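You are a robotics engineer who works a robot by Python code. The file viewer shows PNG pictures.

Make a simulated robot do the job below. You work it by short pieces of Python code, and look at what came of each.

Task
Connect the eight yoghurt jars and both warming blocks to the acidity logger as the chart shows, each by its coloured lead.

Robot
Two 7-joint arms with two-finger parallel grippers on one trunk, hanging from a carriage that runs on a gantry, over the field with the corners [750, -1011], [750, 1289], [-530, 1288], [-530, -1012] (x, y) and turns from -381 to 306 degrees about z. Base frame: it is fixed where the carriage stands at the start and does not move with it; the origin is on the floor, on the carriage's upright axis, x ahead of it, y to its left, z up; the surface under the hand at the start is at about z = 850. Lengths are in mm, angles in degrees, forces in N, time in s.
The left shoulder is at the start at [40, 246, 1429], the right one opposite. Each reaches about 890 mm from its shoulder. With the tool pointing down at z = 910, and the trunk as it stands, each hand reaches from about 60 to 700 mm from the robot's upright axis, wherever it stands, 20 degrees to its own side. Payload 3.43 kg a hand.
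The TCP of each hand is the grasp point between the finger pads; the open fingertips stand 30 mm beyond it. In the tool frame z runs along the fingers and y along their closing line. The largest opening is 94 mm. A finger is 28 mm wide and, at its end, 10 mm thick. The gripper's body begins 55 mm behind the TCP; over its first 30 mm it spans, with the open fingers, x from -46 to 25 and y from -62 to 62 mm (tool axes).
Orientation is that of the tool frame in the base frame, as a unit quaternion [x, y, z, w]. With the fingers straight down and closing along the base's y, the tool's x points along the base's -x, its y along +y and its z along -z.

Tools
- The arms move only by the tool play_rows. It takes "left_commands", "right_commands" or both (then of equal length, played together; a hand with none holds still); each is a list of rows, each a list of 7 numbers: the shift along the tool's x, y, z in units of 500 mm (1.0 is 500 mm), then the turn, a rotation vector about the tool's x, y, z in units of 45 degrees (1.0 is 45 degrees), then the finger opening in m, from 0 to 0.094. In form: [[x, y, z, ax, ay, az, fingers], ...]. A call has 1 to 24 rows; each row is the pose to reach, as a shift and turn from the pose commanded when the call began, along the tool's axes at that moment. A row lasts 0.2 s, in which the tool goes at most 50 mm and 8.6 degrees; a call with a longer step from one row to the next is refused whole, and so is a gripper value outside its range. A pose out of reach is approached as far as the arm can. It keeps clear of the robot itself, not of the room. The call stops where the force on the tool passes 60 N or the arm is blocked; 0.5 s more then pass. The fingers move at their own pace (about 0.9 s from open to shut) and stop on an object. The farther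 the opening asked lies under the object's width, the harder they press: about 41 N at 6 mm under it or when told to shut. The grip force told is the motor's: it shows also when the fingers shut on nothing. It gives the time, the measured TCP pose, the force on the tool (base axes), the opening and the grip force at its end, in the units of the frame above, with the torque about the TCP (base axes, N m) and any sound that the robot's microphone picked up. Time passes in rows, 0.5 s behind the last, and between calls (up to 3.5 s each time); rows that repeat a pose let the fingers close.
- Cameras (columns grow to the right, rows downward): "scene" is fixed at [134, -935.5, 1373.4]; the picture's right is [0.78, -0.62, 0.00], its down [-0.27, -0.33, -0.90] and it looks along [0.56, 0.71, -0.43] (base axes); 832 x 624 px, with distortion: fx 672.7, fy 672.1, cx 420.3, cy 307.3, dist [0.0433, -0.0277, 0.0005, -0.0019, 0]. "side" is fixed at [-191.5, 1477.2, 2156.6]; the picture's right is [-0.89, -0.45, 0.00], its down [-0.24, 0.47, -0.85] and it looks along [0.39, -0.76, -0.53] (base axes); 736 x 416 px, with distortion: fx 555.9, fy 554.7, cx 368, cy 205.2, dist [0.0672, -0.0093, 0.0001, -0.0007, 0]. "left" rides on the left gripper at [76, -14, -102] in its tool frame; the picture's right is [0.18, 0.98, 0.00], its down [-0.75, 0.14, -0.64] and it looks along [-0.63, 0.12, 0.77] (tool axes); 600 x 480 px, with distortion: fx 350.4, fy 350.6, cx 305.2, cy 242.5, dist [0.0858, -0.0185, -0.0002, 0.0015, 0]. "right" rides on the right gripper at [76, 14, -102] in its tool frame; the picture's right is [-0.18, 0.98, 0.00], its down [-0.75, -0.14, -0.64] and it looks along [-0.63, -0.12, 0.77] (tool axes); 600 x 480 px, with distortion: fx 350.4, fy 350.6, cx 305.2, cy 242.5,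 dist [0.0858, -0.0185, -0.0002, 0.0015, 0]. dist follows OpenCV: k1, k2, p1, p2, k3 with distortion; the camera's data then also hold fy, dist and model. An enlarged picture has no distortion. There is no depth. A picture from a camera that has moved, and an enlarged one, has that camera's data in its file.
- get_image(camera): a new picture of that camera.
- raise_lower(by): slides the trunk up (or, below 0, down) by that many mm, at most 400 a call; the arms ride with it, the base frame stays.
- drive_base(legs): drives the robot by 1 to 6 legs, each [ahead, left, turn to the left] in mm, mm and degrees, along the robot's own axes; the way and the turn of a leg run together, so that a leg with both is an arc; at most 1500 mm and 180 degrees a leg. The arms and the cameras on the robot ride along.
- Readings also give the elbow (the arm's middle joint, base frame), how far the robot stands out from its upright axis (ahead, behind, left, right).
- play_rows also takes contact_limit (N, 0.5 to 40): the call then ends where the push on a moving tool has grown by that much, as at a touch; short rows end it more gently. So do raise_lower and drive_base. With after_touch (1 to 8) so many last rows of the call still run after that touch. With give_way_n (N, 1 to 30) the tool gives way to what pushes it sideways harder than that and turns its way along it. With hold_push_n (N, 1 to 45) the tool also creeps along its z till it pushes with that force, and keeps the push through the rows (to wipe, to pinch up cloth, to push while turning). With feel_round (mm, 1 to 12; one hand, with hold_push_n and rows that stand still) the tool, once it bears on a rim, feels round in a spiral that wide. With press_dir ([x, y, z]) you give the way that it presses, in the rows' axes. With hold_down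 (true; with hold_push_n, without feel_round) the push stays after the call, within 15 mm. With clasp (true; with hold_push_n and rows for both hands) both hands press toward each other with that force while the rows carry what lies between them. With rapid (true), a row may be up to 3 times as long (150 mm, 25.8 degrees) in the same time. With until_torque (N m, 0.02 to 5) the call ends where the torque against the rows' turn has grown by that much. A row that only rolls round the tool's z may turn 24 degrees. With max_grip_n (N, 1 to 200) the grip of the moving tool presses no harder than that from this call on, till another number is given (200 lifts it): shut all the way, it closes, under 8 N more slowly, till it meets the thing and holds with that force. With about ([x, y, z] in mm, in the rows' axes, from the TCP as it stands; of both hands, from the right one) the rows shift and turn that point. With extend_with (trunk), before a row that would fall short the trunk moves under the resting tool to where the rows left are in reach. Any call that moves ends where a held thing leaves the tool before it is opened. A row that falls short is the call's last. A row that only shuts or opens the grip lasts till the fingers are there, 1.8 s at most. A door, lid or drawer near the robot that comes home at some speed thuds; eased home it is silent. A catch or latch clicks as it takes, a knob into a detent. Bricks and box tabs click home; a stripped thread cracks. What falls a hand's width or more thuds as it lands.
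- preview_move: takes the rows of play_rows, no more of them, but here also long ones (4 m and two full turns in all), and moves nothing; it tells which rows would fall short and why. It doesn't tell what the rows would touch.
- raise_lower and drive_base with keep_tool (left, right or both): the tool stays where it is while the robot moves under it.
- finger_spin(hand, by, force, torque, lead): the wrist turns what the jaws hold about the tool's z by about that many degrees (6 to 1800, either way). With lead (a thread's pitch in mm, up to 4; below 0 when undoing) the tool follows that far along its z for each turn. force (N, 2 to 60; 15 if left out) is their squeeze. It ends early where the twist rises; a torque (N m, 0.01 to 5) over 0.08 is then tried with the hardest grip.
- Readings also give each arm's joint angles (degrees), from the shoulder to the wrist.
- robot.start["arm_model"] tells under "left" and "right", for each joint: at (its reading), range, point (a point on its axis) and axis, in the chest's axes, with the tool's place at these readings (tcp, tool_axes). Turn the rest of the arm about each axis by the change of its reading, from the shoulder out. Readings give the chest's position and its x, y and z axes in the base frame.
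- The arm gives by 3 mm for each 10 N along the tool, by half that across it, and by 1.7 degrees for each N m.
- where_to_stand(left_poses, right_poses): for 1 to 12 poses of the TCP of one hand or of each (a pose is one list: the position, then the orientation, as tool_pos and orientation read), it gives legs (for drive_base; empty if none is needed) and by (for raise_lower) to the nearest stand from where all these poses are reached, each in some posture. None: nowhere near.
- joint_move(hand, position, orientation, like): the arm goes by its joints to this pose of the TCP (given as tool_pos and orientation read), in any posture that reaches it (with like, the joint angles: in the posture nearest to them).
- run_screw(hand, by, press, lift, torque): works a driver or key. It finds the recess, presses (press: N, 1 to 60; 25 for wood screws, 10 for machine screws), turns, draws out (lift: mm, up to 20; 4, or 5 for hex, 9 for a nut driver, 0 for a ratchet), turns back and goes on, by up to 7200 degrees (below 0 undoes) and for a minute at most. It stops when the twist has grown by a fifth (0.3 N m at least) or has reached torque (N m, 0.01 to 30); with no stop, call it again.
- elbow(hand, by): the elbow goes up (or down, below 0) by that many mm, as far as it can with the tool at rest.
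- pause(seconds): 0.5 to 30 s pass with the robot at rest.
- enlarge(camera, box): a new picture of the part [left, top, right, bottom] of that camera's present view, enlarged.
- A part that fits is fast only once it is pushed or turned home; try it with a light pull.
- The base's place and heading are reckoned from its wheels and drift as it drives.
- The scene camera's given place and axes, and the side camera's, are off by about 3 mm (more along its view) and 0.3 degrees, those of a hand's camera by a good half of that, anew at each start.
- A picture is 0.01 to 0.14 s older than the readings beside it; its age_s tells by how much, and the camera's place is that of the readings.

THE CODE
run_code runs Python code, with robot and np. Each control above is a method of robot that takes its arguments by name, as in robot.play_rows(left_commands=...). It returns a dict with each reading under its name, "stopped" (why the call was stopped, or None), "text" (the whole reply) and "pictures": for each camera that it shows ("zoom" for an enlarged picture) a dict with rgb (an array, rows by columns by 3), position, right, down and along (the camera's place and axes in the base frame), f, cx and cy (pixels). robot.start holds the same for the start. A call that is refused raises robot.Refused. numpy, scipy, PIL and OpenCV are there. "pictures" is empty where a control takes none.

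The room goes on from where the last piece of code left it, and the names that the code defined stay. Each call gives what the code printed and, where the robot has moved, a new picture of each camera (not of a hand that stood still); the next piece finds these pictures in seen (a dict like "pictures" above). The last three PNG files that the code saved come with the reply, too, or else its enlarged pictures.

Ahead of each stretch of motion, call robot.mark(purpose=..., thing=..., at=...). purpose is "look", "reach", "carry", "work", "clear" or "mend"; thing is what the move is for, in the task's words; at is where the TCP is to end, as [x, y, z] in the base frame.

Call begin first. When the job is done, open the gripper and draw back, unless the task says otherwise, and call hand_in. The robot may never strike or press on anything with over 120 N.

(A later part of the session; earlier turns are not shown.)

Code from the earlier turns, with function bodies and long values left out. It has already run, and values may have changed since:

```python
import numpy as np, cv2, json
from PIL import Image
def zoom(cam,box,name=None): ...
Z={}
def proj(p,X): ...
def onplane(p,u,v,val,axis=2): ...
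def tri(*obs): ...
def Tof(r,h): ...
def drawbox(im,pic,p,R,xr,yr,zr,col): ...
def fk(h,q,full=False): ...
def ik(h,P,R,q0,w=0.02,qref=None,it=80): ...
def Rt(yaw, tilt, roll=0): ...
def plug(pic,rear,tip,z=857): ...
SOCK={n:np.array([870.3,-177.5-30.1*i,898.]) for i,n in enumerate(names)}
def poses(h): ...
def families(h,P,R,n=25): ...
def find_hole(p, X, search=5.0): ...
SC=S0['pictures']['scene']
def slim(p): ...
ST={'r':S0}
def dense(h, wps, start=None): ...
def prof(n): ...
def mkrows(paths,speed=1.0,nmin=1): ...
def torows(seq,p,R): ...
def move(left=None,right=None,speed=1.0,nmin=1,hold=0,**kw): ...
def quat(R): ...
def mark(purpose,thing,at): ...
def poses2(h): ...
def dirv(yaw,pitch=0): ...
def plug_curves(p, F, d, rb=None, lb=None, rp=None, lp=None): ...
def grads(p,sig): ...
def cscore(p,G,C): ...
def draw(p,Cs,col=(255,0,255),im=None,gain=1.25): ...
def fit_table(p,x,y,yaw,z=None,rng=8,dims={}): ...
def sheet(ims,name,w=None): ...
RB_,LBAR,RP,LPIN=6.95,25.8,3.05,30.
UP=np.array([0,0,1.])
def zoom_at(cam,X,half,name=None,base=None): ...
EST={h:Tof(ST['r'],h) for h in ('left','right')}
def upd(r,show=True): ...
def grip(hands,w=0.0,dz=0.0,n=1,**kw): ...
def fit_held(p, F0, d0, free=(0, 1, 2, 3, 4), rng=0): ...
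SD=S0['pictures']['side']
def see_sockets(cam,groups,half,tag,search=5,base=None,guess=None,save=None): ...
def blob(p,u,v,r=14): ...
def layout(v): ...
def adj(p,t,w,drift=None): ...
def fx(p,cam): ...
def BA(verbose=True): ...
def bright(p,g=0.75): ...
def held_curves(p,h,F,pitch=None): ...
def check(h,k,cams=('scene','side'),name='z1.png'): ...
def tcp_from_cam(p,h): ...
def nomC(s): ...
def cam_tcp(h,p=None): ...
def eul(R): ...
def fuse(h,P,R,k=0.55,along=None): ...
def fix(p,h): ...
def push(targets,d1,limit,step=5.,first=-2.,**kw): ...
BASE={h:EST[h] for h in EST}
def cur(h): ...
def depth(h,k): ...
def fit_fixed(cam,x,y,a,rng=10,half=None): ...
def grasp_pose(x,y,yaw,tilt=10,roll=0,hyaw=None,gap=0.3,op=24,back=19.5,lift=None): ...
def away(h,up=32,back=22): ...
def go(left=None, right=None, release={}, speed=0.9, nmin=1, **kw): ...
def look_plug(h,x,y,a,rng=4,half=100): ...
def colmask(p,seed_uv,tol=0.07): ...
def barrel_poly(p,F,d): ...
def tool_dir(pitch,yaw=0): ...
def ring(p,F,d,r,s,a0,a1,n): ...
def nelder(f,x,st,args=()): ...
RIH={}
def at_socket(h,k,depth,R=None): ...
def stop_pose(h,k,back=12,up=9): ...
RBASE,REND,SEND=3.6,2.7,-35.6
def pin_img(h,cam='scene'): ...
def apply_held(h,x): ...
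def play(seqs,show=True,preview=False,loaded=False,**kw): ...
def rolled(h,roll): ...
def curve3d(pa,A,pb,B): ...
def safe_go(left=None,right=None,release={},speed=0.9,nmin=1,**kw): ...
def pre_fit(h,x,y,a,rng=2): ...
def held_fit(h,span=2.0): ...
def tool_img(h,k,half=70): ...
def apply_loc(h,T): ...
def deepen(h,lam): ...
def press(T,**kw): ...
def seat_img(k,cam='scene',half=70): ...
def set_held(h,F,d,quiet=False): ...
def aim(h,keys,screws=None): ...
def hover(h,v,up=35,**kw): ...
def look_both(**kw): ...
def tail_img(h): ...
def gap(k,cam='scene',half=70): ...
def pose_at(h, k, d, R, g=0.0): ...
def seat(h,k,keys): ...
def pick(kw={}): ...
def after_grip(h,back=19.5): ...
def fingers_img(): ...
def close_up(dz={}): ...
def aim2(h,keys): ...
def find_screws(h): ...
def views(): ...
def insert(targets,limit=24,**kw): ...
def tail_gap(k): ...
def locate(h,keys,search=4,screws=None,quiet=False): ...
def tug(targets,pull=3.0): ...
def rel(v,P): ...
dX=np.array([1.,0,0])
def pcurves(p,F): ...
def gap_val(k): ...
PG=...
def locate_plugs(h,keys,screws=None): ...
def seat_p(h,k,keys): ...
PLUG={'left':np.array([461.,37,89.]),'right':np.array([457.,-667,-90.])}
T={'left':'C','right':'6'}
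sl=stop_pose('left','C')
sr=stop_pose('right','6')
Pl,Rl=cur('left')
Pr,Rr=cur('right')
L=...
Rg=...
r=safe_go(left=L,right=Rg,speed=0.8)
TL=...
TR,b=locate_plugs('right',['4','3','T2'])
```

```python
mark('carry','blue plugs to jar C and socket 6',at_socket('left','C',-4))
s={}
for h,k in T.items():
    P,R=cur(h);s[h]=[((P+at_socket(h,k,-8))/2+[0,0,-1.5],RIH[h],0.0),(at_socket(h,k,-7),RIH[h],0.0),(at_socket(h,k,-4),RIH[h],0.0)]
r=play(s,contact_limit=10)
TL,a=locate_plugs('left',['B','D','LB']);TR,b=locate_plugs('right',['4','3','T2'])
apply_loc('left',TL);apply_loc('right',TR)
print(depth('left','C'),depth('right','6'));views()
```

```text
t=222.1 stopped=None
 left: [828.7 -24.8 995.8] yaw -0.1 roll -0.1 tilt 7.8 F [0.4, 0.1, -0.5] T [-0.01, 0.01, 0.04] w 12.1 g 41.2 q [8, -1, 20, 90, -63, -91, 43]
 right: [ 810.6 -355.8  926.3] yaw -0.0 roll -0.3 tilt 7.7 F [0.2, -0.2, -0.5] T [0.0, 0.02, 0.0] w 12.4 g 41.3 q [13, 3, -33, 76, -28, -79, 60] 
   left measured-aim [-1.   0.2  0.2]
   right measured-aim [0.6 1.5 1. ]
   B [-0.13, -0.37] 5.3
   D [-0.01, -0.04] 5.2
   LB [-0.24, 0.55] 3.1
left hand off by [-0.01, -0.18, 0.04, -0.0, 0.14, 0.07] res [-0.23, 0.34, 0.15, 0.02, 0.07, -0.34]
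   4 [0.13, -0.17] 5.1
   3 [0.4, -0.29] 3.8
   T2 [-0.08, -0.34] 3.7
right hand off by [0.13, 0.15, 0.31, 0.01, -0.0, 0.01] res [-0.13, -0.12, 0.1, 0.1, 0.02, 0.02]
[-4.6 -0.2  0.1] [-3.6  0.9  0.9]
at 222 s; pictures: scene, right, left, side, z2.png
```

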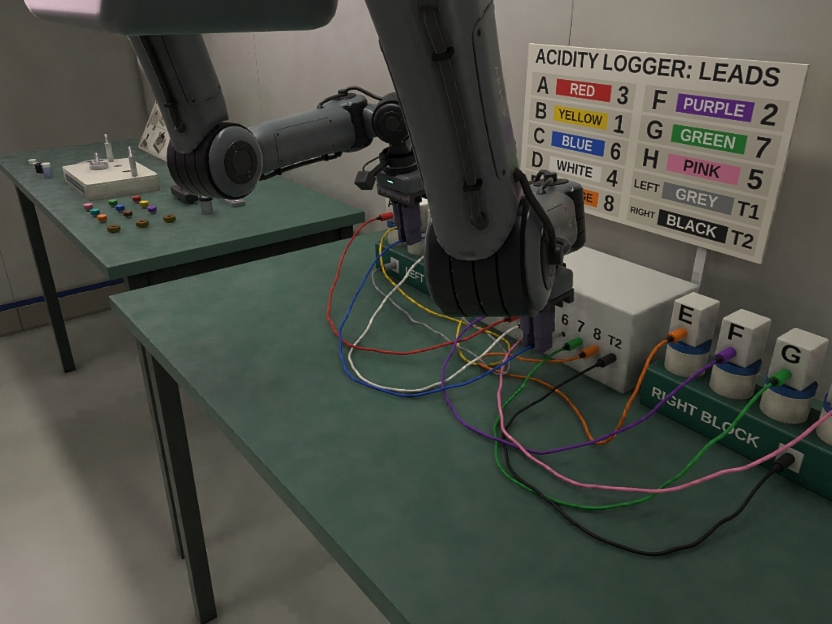

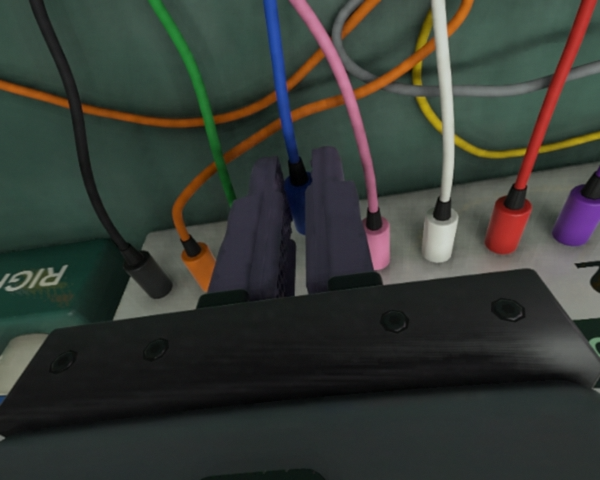

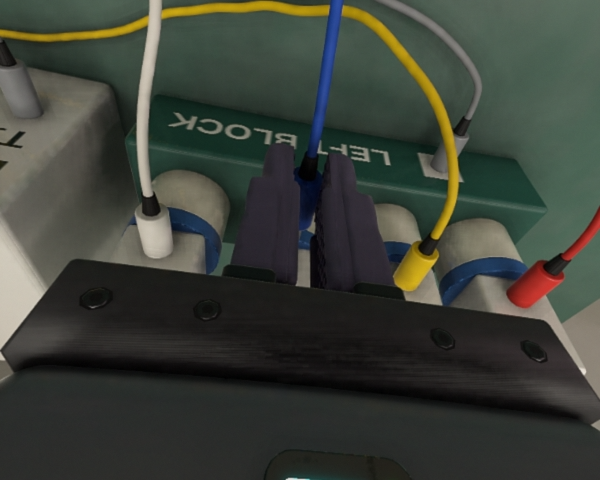

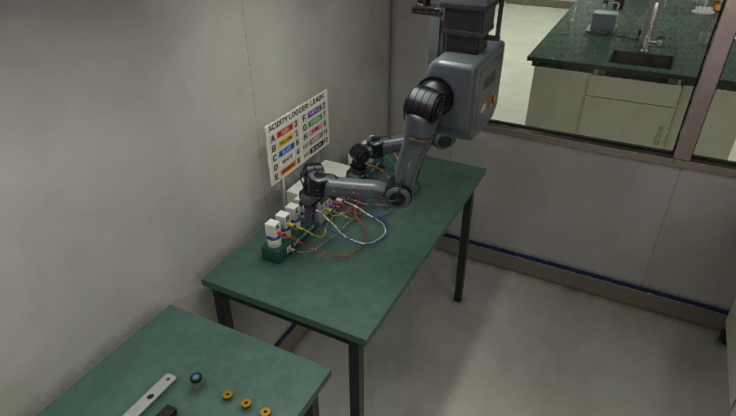

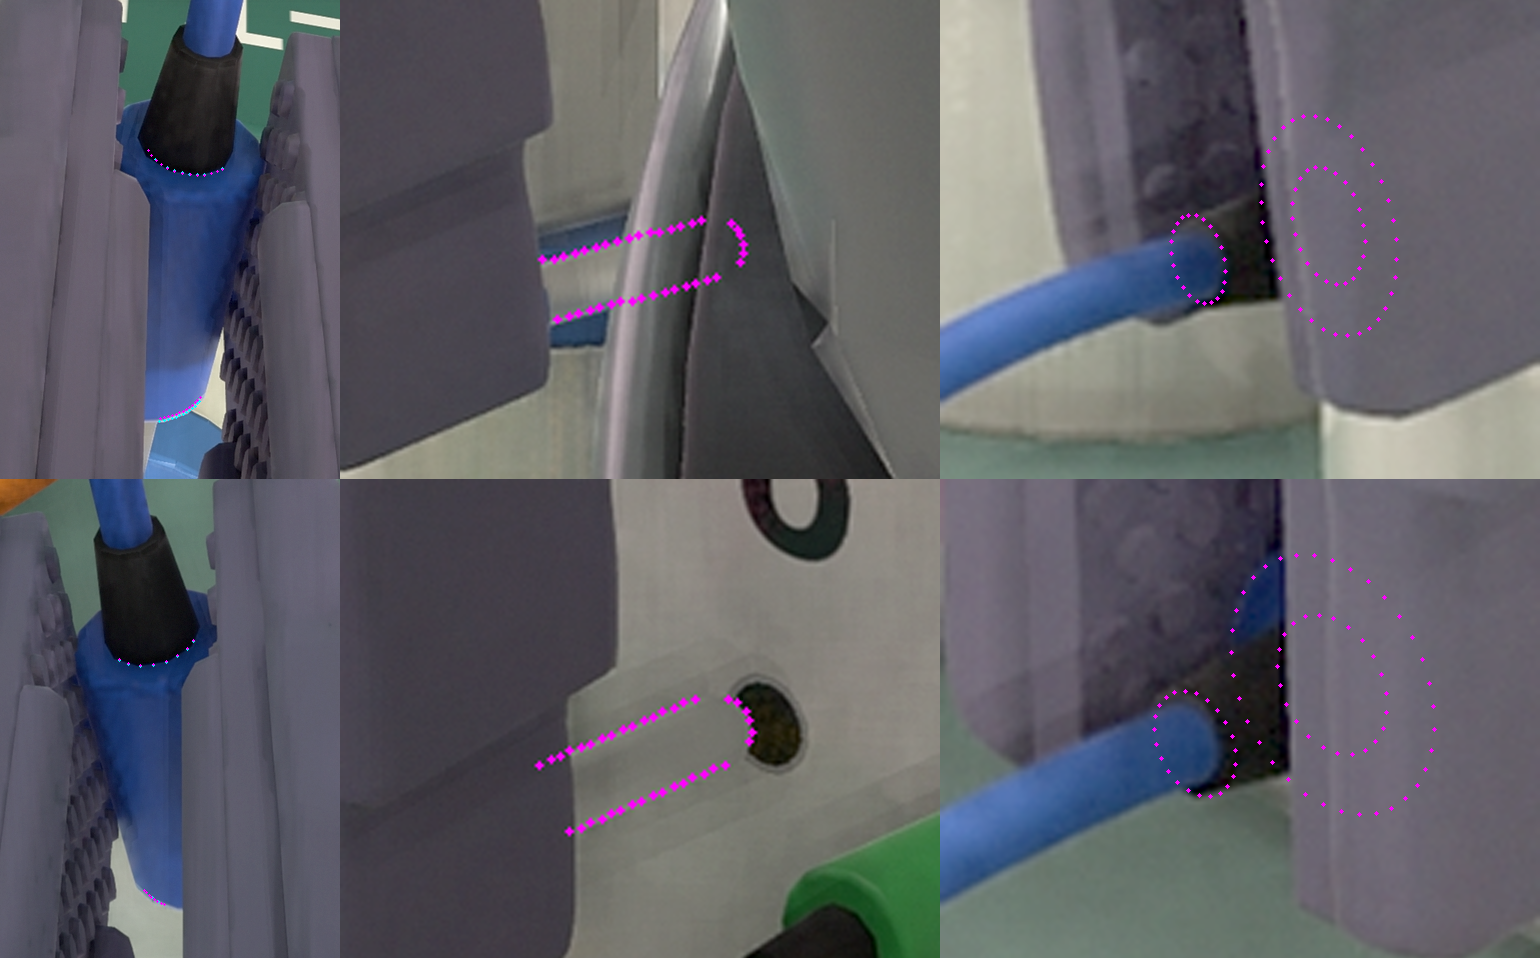

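```python
mark('work','blue plugs into jar C and socket 6',at_socket('left','C',30))
r=insert(T)
okk=(not r['stopped']) and str(r.get('heard')).count('snap')==2
if okk: tug(T,pull=2.5)
sheet([seat_p('left','C',['B','D']),seat_p('right','6',['4','3','T2'])],'z1.png')
sheet([tail_gap('C'),tail_gap('6')],'z2.png')
```

```text
t=225.4 stopped=None
 left: [863.3 -23.7 995.4] yaw -0.2 roll 0.2 tilt 7.7 F [-5.5, 0.1, 0.7] T [0.05, 0.16, 0.05] w 12.1 g 40.7 q [13, 3, 15, 83, -59, -89, 44]
 right: [ 845.  -355.6  925.4] yaw 0.1 roll -0.2 tilt 7.3 F [-2.7, 0.4, 0.8] T [0.05, 0.14, -0.01] w 12.4 g 40.8 q [19, 0, -32, 69, -27, -77, 57] {'heard': 'snap, snap'}
   left measured-aim [-2.6  0.7  0.3]
   right measured-aim [-1.5  0.9 -1.6]
  tip-socket left C [29.3  0.6  0.8]
  tip-socket right 6 [30.3  0.8 -1.3]
  tug left C force [8.1, 0.8, -5.3] None
  tug right 6 force [-2.5, 1.3, 0.6] None
   B [-0.73, -0.43] 4.8
   D [0.03, 0.12] 4.7
left hand off by [0.66, -0.38, -0.76, 0.03, -0.0, -0.04] res [-0.06, 0.07, 0.04, -0.07]
  seat left C gap 0.0 tip-socket [30.2  0.3  0.2]
   4 [-0.9, 0.34] 5.0
   3 [-0.67, 0.14] 4.0
   T2 [-0.68, 0.93] 3.8
right hand off by [-0.67, -0.91, 0.04, 0.02, -0.0, -0.02] res [-0.08, -0.08, 0.06, 0.08, -0.02, -0.01]
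  seat right 6 gap 0.7 tip-socket [30.1  0.1 -1. ]
C tail gap, dz [-0.01, -0.49] 5.5
6 tail gap, dz [0.47, -0.87] 6.4
at 226 s; pictures: scene, right, left, side, z1.png, z2.png
```

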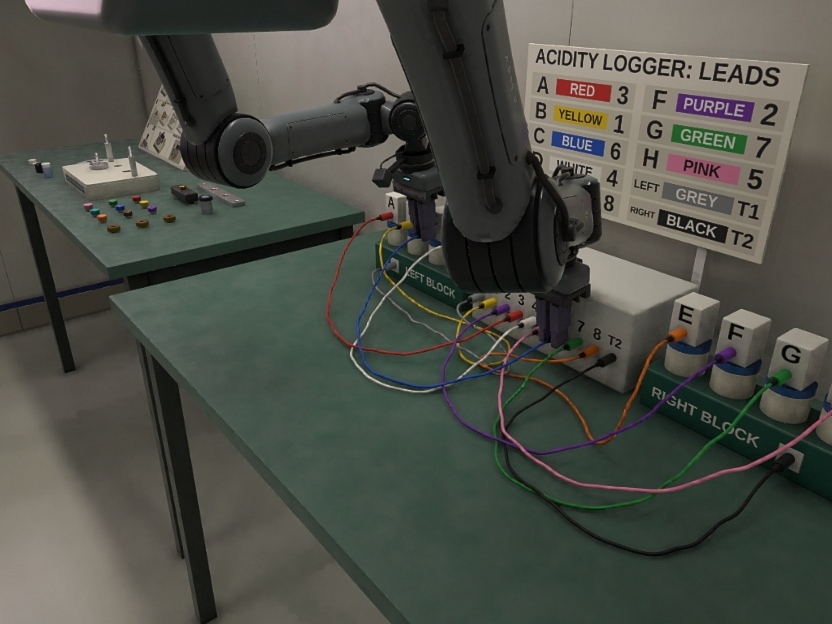

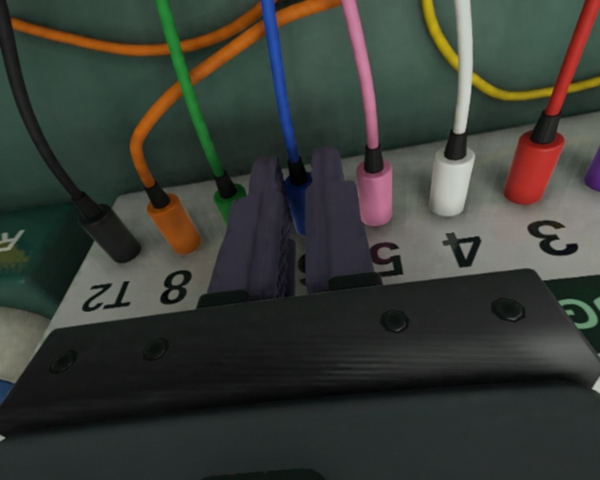

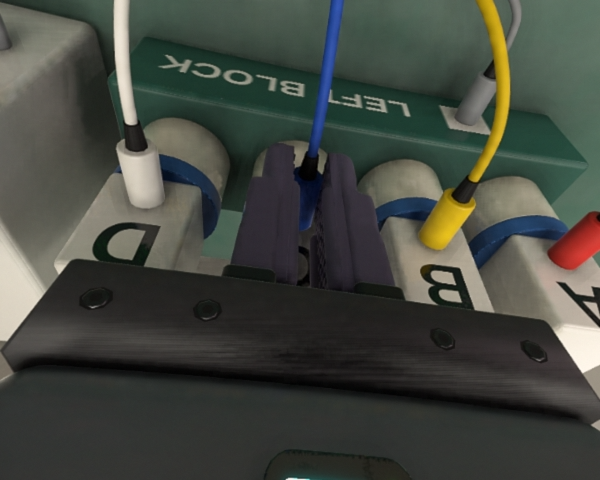

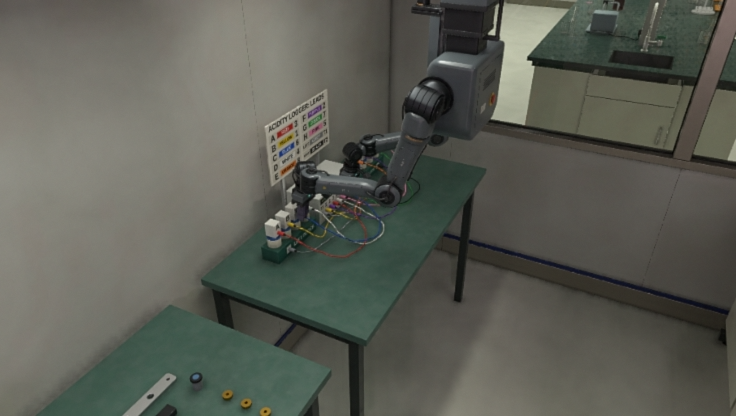

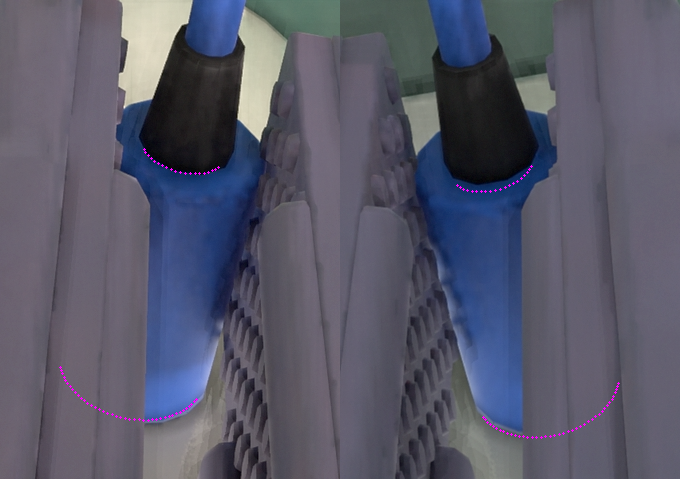

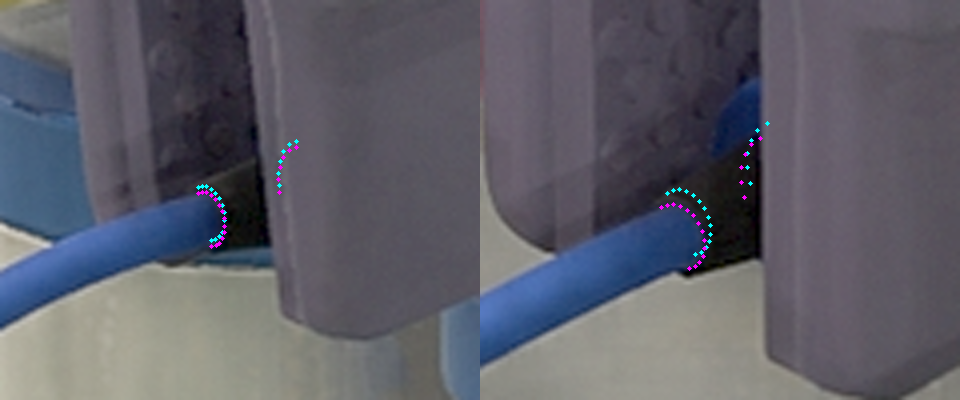

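```python
Pl,Rl=cur('left');Pr,Rr=cur('right')
mark('work','blue plug in socket 6 (light pull)',Pr+[-1.4,0,-0.3])
s={'left':[(Pl+[2.5,0,0.6],Rl,0.0)]+[(Pl+[2.5,0,0.6],Rl,0.022)]*4,'right':[(Pr,Rr,0.0)]*3+[(Pr+[-1.2,0,-0.3],Rr,0.0)]*2}
r=play(s,loaded=True,show=False);print(r['left_force'],r['right_force'],r['left_width'],r.get('heard'))
sheet([seat_p('left','C',['B','D']),seat_p('right','6',['4','3','T2'])],'z1.png')
sheet([tail_gap('C'),tail_gap('6')],'z2.png')
```

```text
[-0.2, -0.2, 0.1] [4.0, 0.8, -1.5] 22.2 None
   B [-0.04, -0.29] 4.7
   D [0.66, -0.25] 4.8
left hand off by [0.76, 0.37, -0.63, 0.02, -0.0, -0.03] res [-0.04, 0.05, 0.05, -0.04]
  seat left C gap 0.0 tip-socket [29.9 -0.1  0.6]
   4 [-0.88, -0.56] 5.1
   3 [-0.45, -0.82] 3.9
   T2 [-0.61, 0.13] 3.7
right hand off by [0.32, -0.86, 0.16, 0.07, 0.0, -0.05] res [-0.18, -0.07, 0.13, 0.14, 0.01, -0.07]
  seat right 6 gap 0.8 tip-socket [30.   0.  -0.9]
C tail gap, dz [0.17, -0.45] 6.2
6 tail gap, dz [0.5, -0.86] 6.5
at 228 s; pictures: scene, left, side, z1.png, z2.png
```

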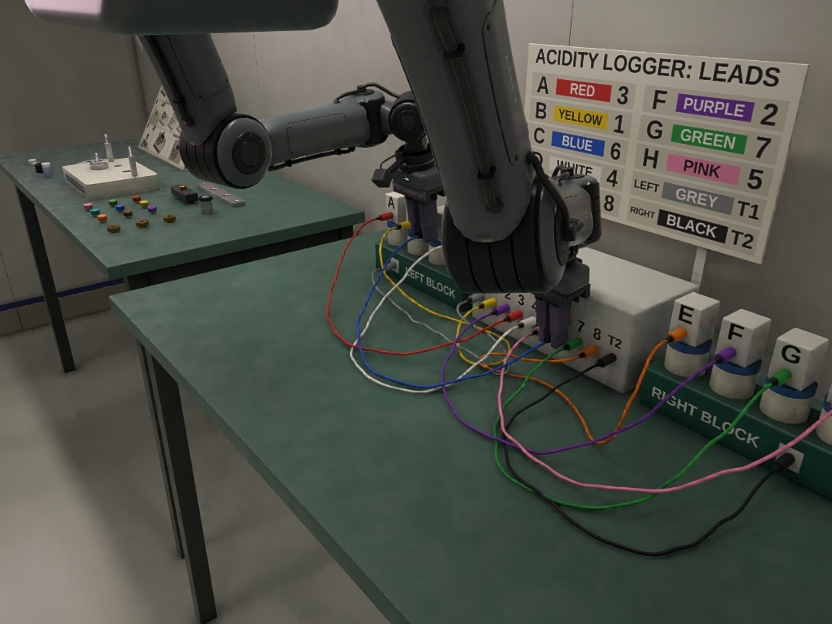

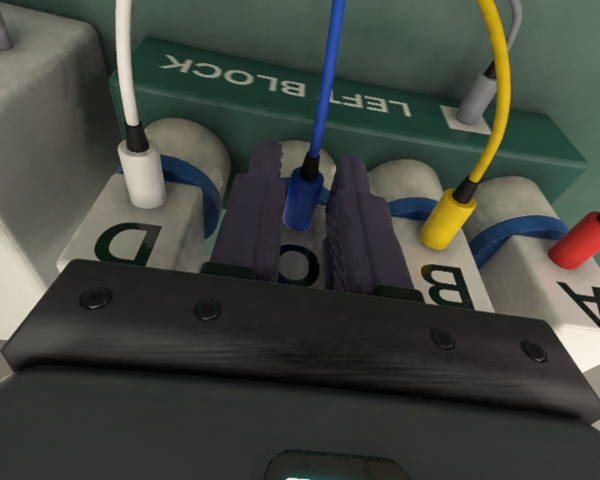

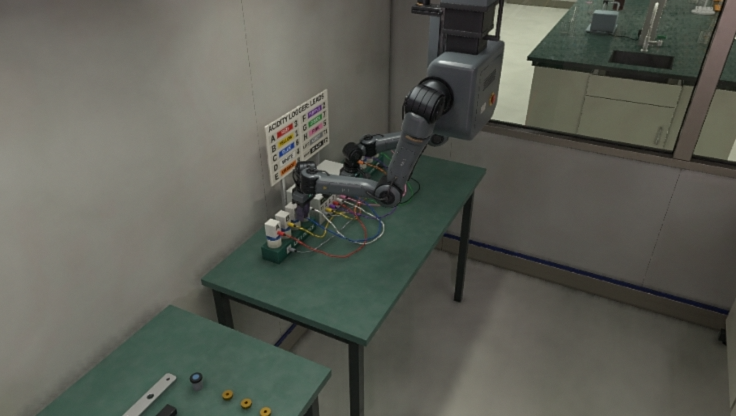

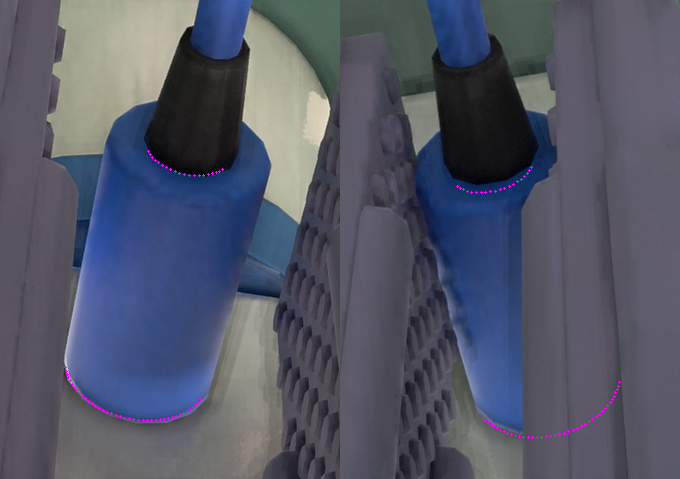

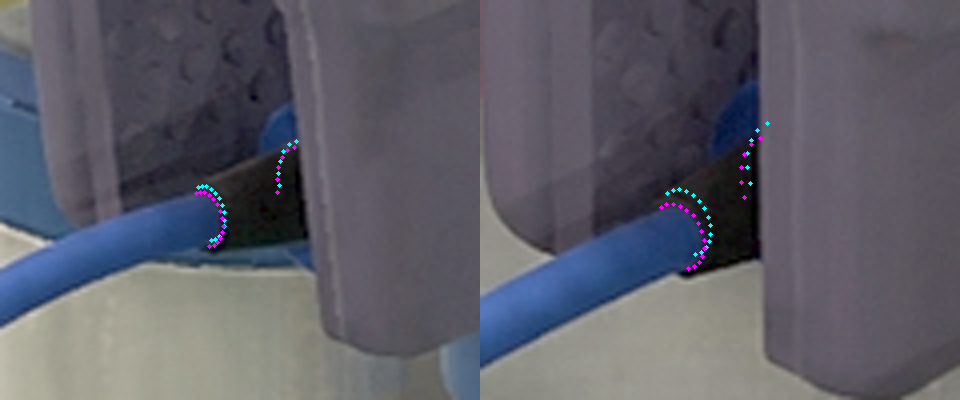

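```python
Pr,Rr=cur('right')
mark('work','blue plug in socket 6',Pr+[6,0,1.5])
r=play({'right':[(Pr+[3,0,0.8],Rr,0.0),(Pr+[6.5,0,1.8],Rr,0.0),(Pr+[6.5,0,1.8],Rr,0.0),(Pr+[2.6,0,0.7],Rr,0.0)]},loaded=True,show=False,contact_limit=18)
print(r['right_force'],r['stopped'],r.get('heard'))
sheet([seat_p('right','6',['4','3','T2']),tail_gap('6')],'z1.png')
```

```text
[-1.0, -1.5, 0.4] None None
   4 [-1.22, 0.24] 5.1
   3 [-0.86, -0.04] 3.9
   T2 [-0.39, 0.9] 3.6
right hand off by [-0.32, -1.01, -0.35, 0.06, -0.0, -0.03] res [-0.2, -0.08, 0.14, 0.12, 0.01, -0.06]
  seat right 6 gap 0.7 tip-socket [30.1  0.1 -0.9]
6 tail gap, dz [0.38, -0.75] 6.9
at 229 s; pictures: scene, side, z1.png
```

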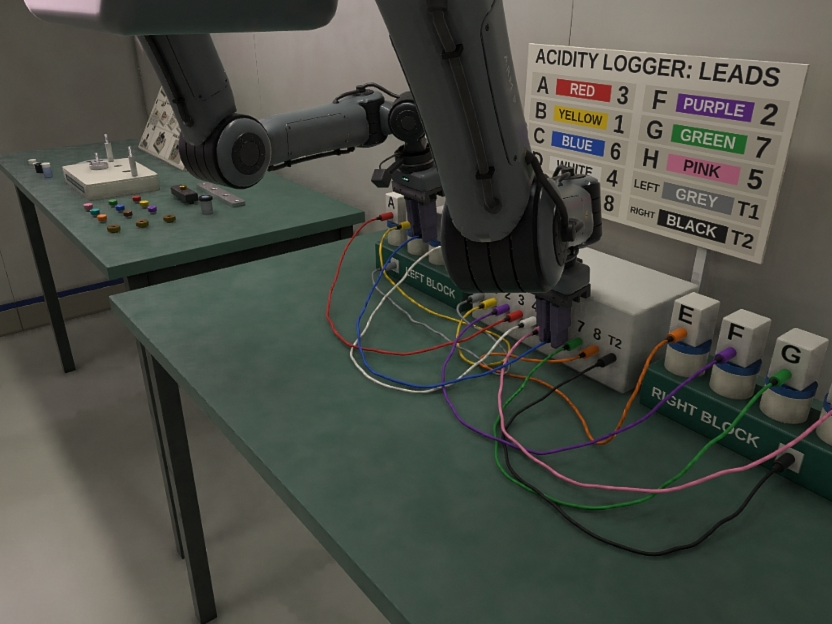

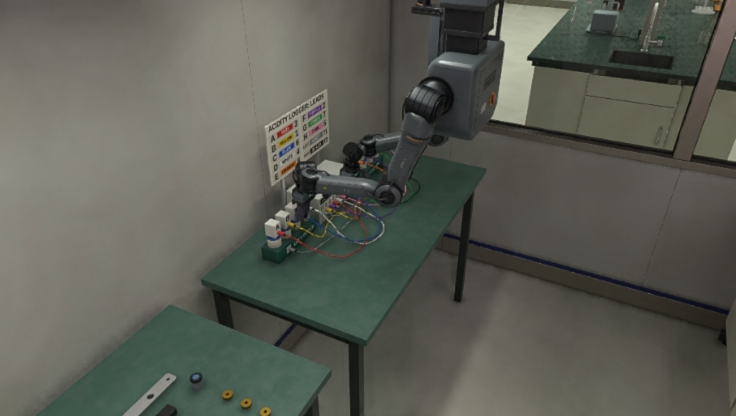

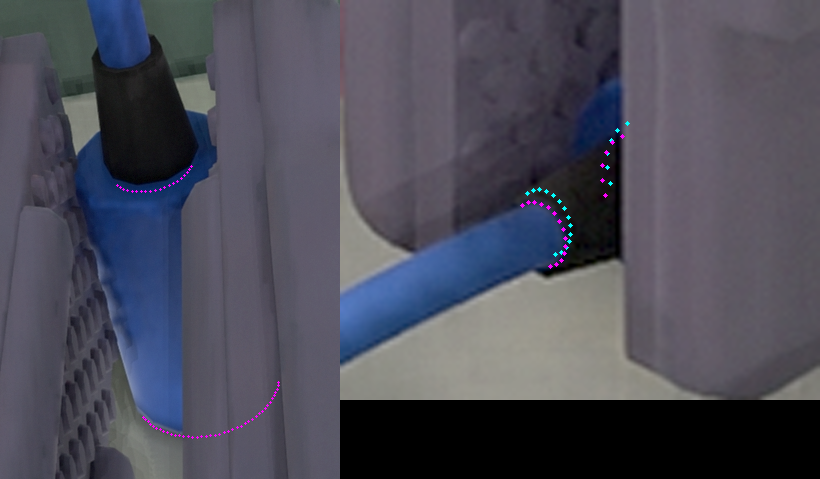

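```python
Pl,Rl=cur('left');Pr,Rr=cur('right')
mark('clear','blue lead',[750,-356,1130])
L=away('left',26,22)+[(np.array([760,-20,1045.]),Rl,0.04)]
Rg=away('right',38,22)+[(np.array([750,-358,1010.]),Rr,0.04)]
r=safe_go(left=L,right=Rg,release={'right':0.0195})
if r is not None and not r['stopped']:
    r=robot.raise_lower(by=120);print(r['stopped'],r['left_tool_pos'],r['right_tool_pos'],r['left_width'],r['right_width'],r.get('heard'))
```

```text
t=233.2 stopped=None
 left: [ 759.1  -18.7 1043.9] yaw -0.2 roll 0.1 tilt 8.3 F [0.2, 0.0, 0.5] T [-0.01, 0.03, 0.01] w 40.0 g 0.1 q [-7, -7, 16, 115, -17, -98, 0]
 right: [ 750.9 -357.1 1009.7] yaw -0.1 roll -0.1 tilt 7.6 F [0.4, -0.7, 0.1] T [0.01, 0.03, 0.0] w 40.3 g 0.0 q [1, 0, -27, 100, -32, -95, 58] 
   left measured-aim [ 0.1  1.  -0.8]
   right measured-aim [1.4 2.  0. ]
None [759.9, -18.7, 1163.9] [752.2, -357.0, 1129.2] 40.0 40.3 None
at 235 s; pictures: scene, right, left, side
```

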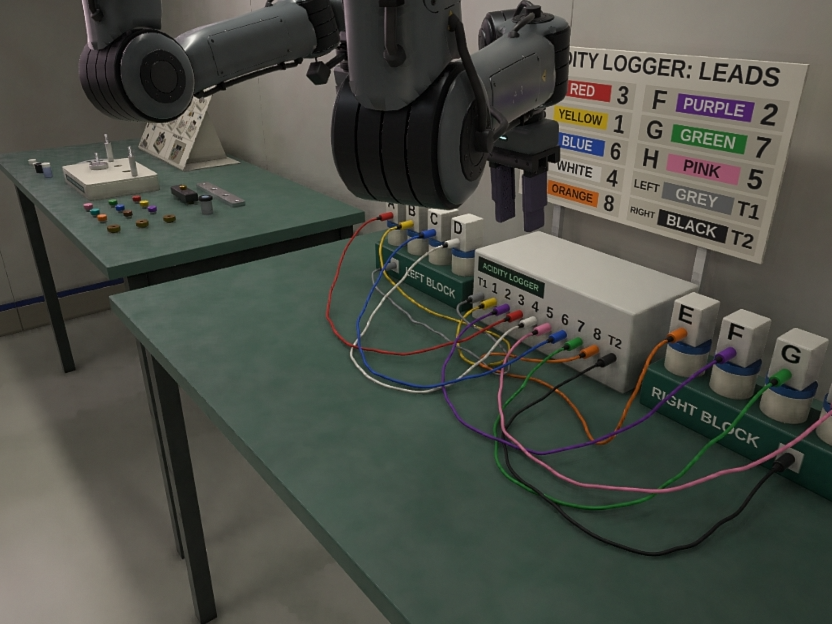

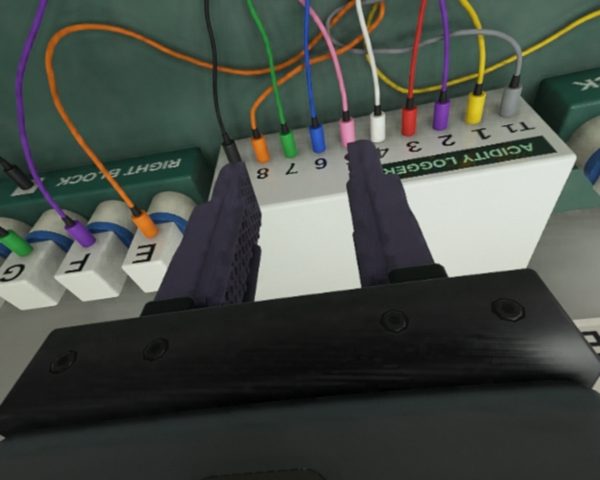

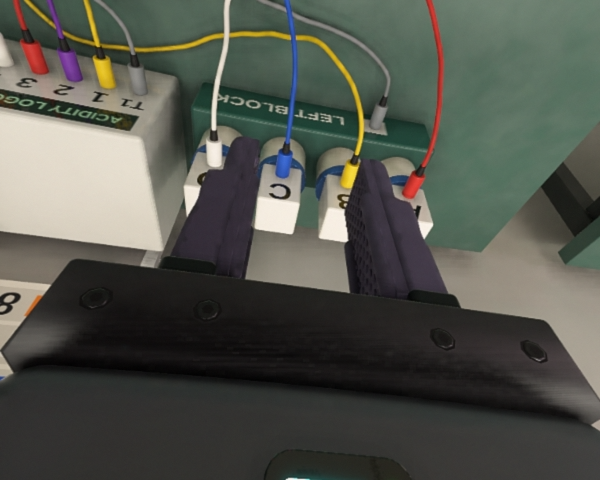

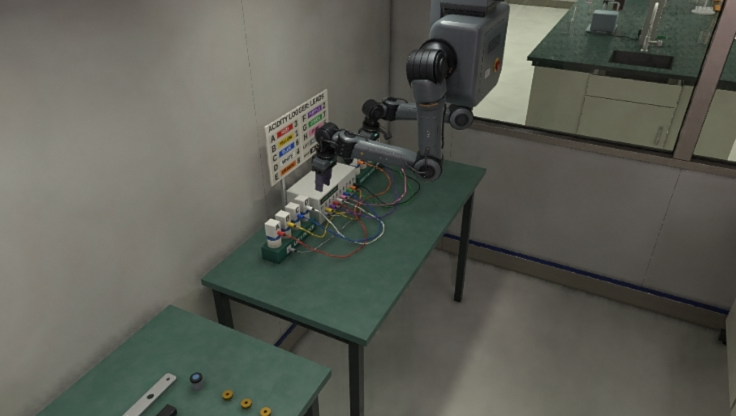

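```python
res={}
for k in ['A','B','C','D','LB','T1','1','2','3','4','5','6','7','8','T2','E','F','G','RB']:
    x,s=gap_val(k);res[k]=(round(float(x[0]),2),round(s,1))
print(res)
a=bright(zoom('scene',[455,270,635,385])['rgb'] if False else zoom_at('scene',SOCK['5']+[-15,0,0],95,base=SC))
b=bright(zoom_at('scene',SOCK['C']+[-15,10,-30],70,base=SC))
c=bright(zoom_at('scene',SOCK['G']+[-15,30,-30],110,base=SC))
Image.fromarray(a).save('z1.png');sheet([b,c],'z2.png')
Image.fromarray(bright(zoom_at('side',SOCK['H']+[-15,0,0],40,base=SD))).save('z3.png')
```

```text
{'A': (-0.34, np.float64(7.6)), 'B': (0.65, np.float64(7.3)), 'C': (-0.22, np.float64(6.6)), 'D': (-0.21, np.float64(7.4)), 'LB': (-0.48, np.float64(5.0)), 'T1': (-0.23, np.float64(5.6)), '1': (-0.14, np.float64(7.2)), '2': (-0.18, np.float64(5.6)), '3': (0.24, np.float64(6.1)), '4': (0.31, np.float64(7.2)), '5': (1.07, np.float64(6.4)), '6': (0.25, np.float64(5.7)), '7': (-0.34, np.float64(5.5)), '8': (0.37, np.float64(6.4)), 'T2': (0.18, np.float64(5.9)), 'E': (0.24, np.float64(5.9)), 'F': (0.34, np.float64(4.8)), 'G': (0.51, np.float64(4.6)), 'RB': (-0.04, np.float64(5.2))}
at 235 s; pictures: z1.png, z2.png, z3.png
```

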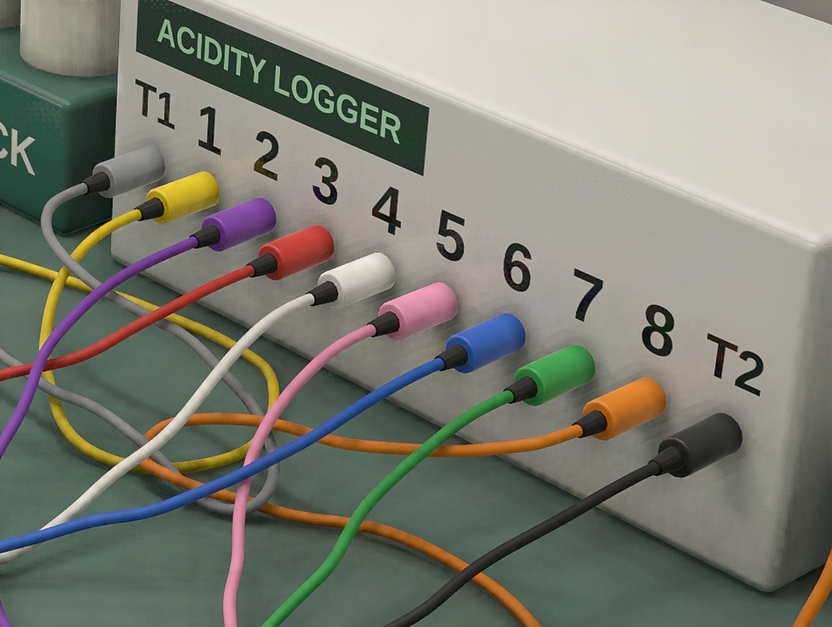

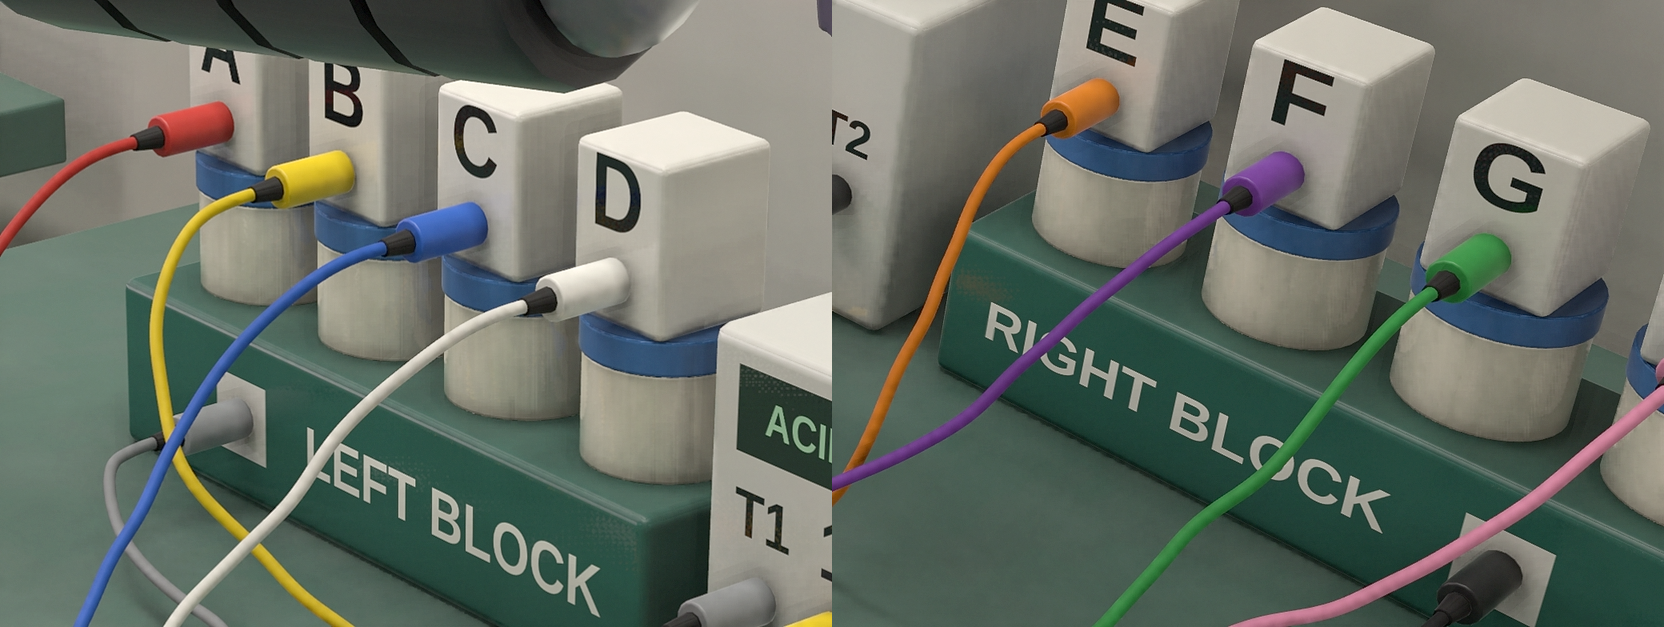

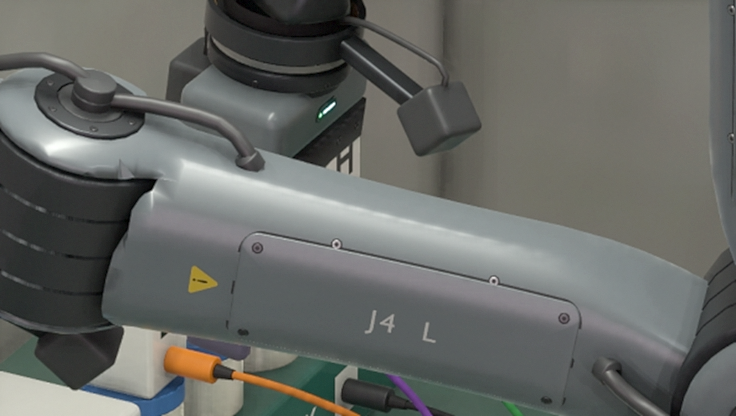

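```python
ims=[]
for k in ['2','4','5','6','7','B']:
    p=zoom_at('scene',SOCK[k]+[-15,0,0],70,base=SC);G=grads(p,1.0)
    out=[]
    for name,cv in (('front',lambda F:[ring(p,F,dX,6.75,0,-75,75,16)]),('base',lambda F:[ring(p,F,dX,RBASE,-LBAR,-80,80,14)]),('sides',lambda F:pcurves(p,F)[:2])):
        if name=='sides':
            zs=np.arange(-1,1.01,.05);out.append((name,round(zs[np.argmax([cscore(p,G,cv(SOCK[k]+[0,0,z])) for z in zs])],2)))
        else:
            gs=np.arange(-1.2,2.5,.05);out.append((name,round(gs[np.argmax([cscore(p,G,cv(SOCK[k]+[-g,0,0])) for g in gs])],2)))
    print(k,out)
    u,v=proj(p,SOCK[k]+[-16,0,0]).astype(int);im=cv2.resize(bright(p)[v-60:v+60,u-85:u+85],None,fx=3,fy=3,interpolation=cv2.INTER_CUBIC)
    for c in pcurves(p,SOCK[k]):
        for q in proj(p,c): cv2.circle(im,tuple(np.round((q-[u-85,v-60]+.5)*3).astype(int)),1,(0,0,0) if k in '45B' else (255,255,255),-1)
    ims.append(im)
Image.fromarray(np.vstack([np.hstack(ims[:3]),np.hstack(ims[3:])])).save('z1.png')
z=robot.enlarge(camera='right',box=[270,70,430,198])['pictures']['zoom'];Image.fromarray(bright(z)).save('z2.png');Z['top']=z
```

```text
2 [('front', np.float64(-0.25)), ('base', np.float64(-0.25)), ('sides', np.float64(-0.15))]
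4 [('front', np.float64(0.0)), ('base', np.float64(0.35)), ('sides', np.float64(0.15))]
5 [('front', np.float64(0.7)), ('base', np.float64(1.1)), ('sides', np.float64(0.5))]
6 [('front', np.float64(0.1)), ('base', np.float64(0.2)), ('sides', np.float64(-0.3))]
7 [('front', np.float64(-0.3)), ('base', np.float64(-0.4)), ('sides', np.float64(0.05))]
B [('front', np.float64(0.65)), ('base', np.float64(0.65)), ('sides', np.float64(-0.1))]
at 235 s; pictures: z1.png, z2.png
```

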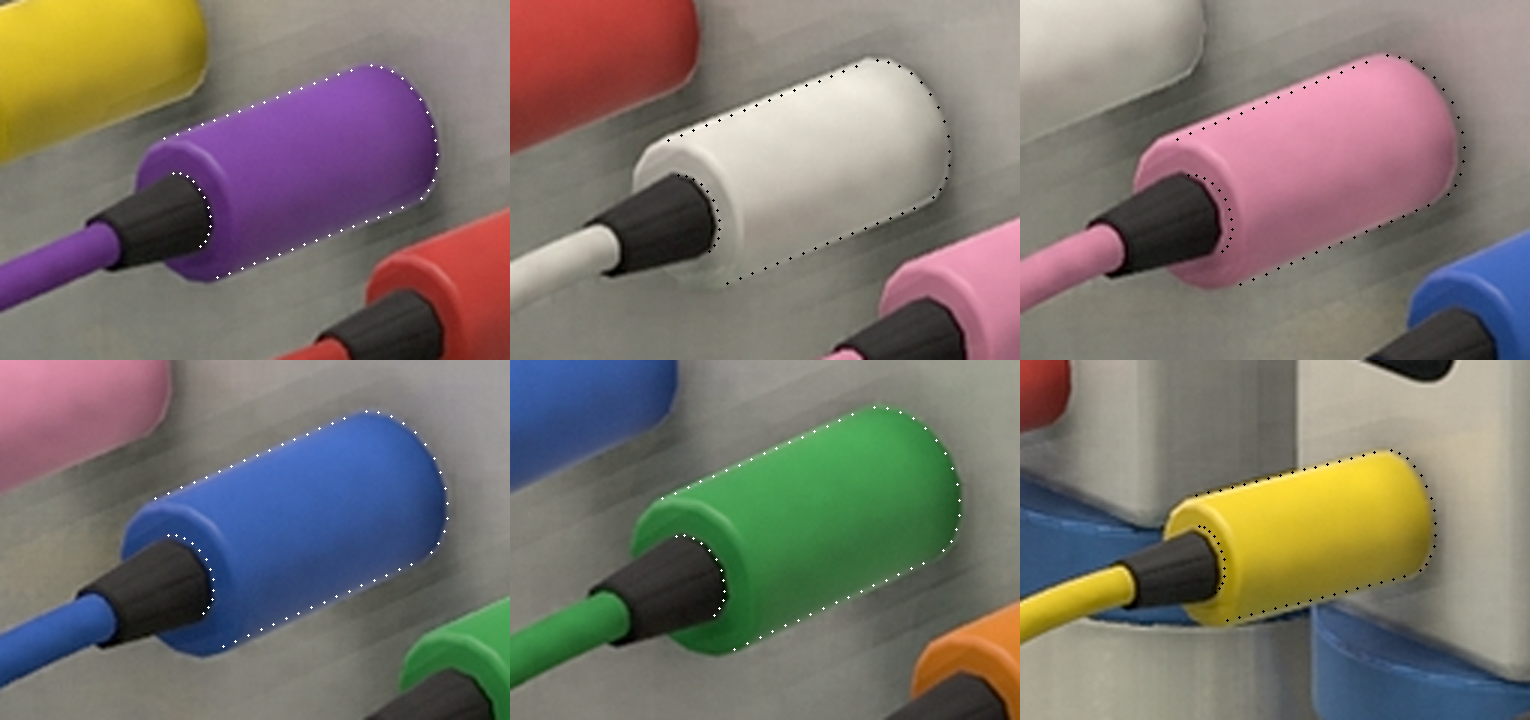

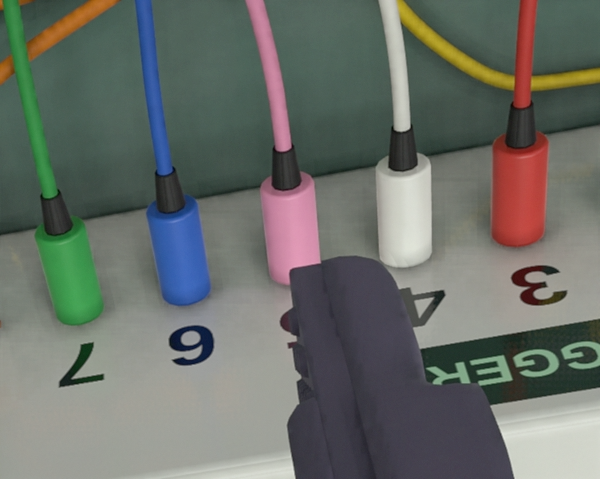

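```python
upd(r,False)
for h in ('left','right'):
    P,R=BASE[h];fuse(h,P+120*UP,R,k=1);BASE[h]=EST[h]
def joint(h,keys,ref):
    Tt,_=locate_plugs(h,ref);EST[h]=Tt;Tt,_=locate_plugs(h,ref);EST[h]=Tt
    base=robot.get_image(camera=h)['pictures'][h]
    for k in keys:
        ps=[zoom_at('scene',SOCK[k]+[-15,0,0],70,base=SC),zoom_at(h,SOCK[k]+[-13,0,0],50,base=base)];Gs=[grads(p,1.2) for p in ps]
        f=lambda x:-sum(cscore(p,G,pcurves(p,SOCK[k]+[-x[0],x[1],x[2]])) for p,G in zip(ps,Gs))
        b=min([(f((a,y,c)),a,y,c) for a in np.arange(-.6,1.7,.3) for y in (-.4,0,.4) for c in (-.4,0,.4)]);x,sc=nelder(f,b[1:],[.15,.15,.15])
        print(h,k,'gap,dy,dz',np.round(x,2).tolist(),round(-sc,1))
joint('right',['1','2','3','4','5','6','7','8'],['1','2','7'])
joint('left',['A','B','C','D'],['A','C','D'])
```

```text
1 [-0.76, 0.28] 5.5
   2 [-0.68, 0.4] 4.3
   7 [-0.69, 0.34] 4.5
right hand off by [-0.28, -0.56, -0.12, -0.04, 0.01, 0.02] res [-0.05, 0.04, 0.05, -0.1, -0.02, 0.05]
   1 [-0.05, -0.04] 5.5
   2 [0.04, 0.08] 4.4
   7 [-0.04, -0.04] 4.5
right hand off by [0.0, 0.01, 0.02, -0.01, -0.0, 0.01] res [-0.06, 0.06, 0.07, -0.09, -0.01, 0.03]
right 1 gap,dy,dz [-0.1, 0.03, -0.06] 12.6
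right 2 gap,dy,dz [-0.17, -0.08, -0.02] 9.8
right 3 gap,dy,dz [0.07, 0.23, -0.19] 10.9
right 4 gap,dy,dz [-0.17, 0.55, -0.24] 12.9
right 5 gap,dy,dz [0.7, 0.63, 0.04] 10.7
right 6 gap,dy,dz [-0.11, 0.15, -0.42] 10.3
right 7 gap,dy,dz [-0.23, -0.06, 0.01] 10.0
right 8 gap,dy,dz [-0.13, 0.56, -0.07] 11.4
   A [-0.93, 0.41] 5.6
Traceback (most recent call last):
  File "code129", line 13, in <module>
    joint('left',['A','B','C','D'],['A','C','D'])
    ~~~~~^^^^^^^^^^^^^^^^^^^^^^^^^^^^^^^^^^^^^^^^
  File "code129", line 5, in joint
    Tt,_=locate_plugs(h,ref);EST[h]=Tt;Tt,_=locate_plugs(h,ref);EST[h]=Tt
         ~~~~~~~~~~~~^^^^^^^
  File "code114", line 16, in locate_plugs
    F=SOCK[k]+PG[k]*[-1,1,1];M=F-13*dX
              ~~^^^
KeyError: 'C'
at 235 s; pictures: 1153_zoom.png, 1154_zoom.png, 1156_zoom.png
```

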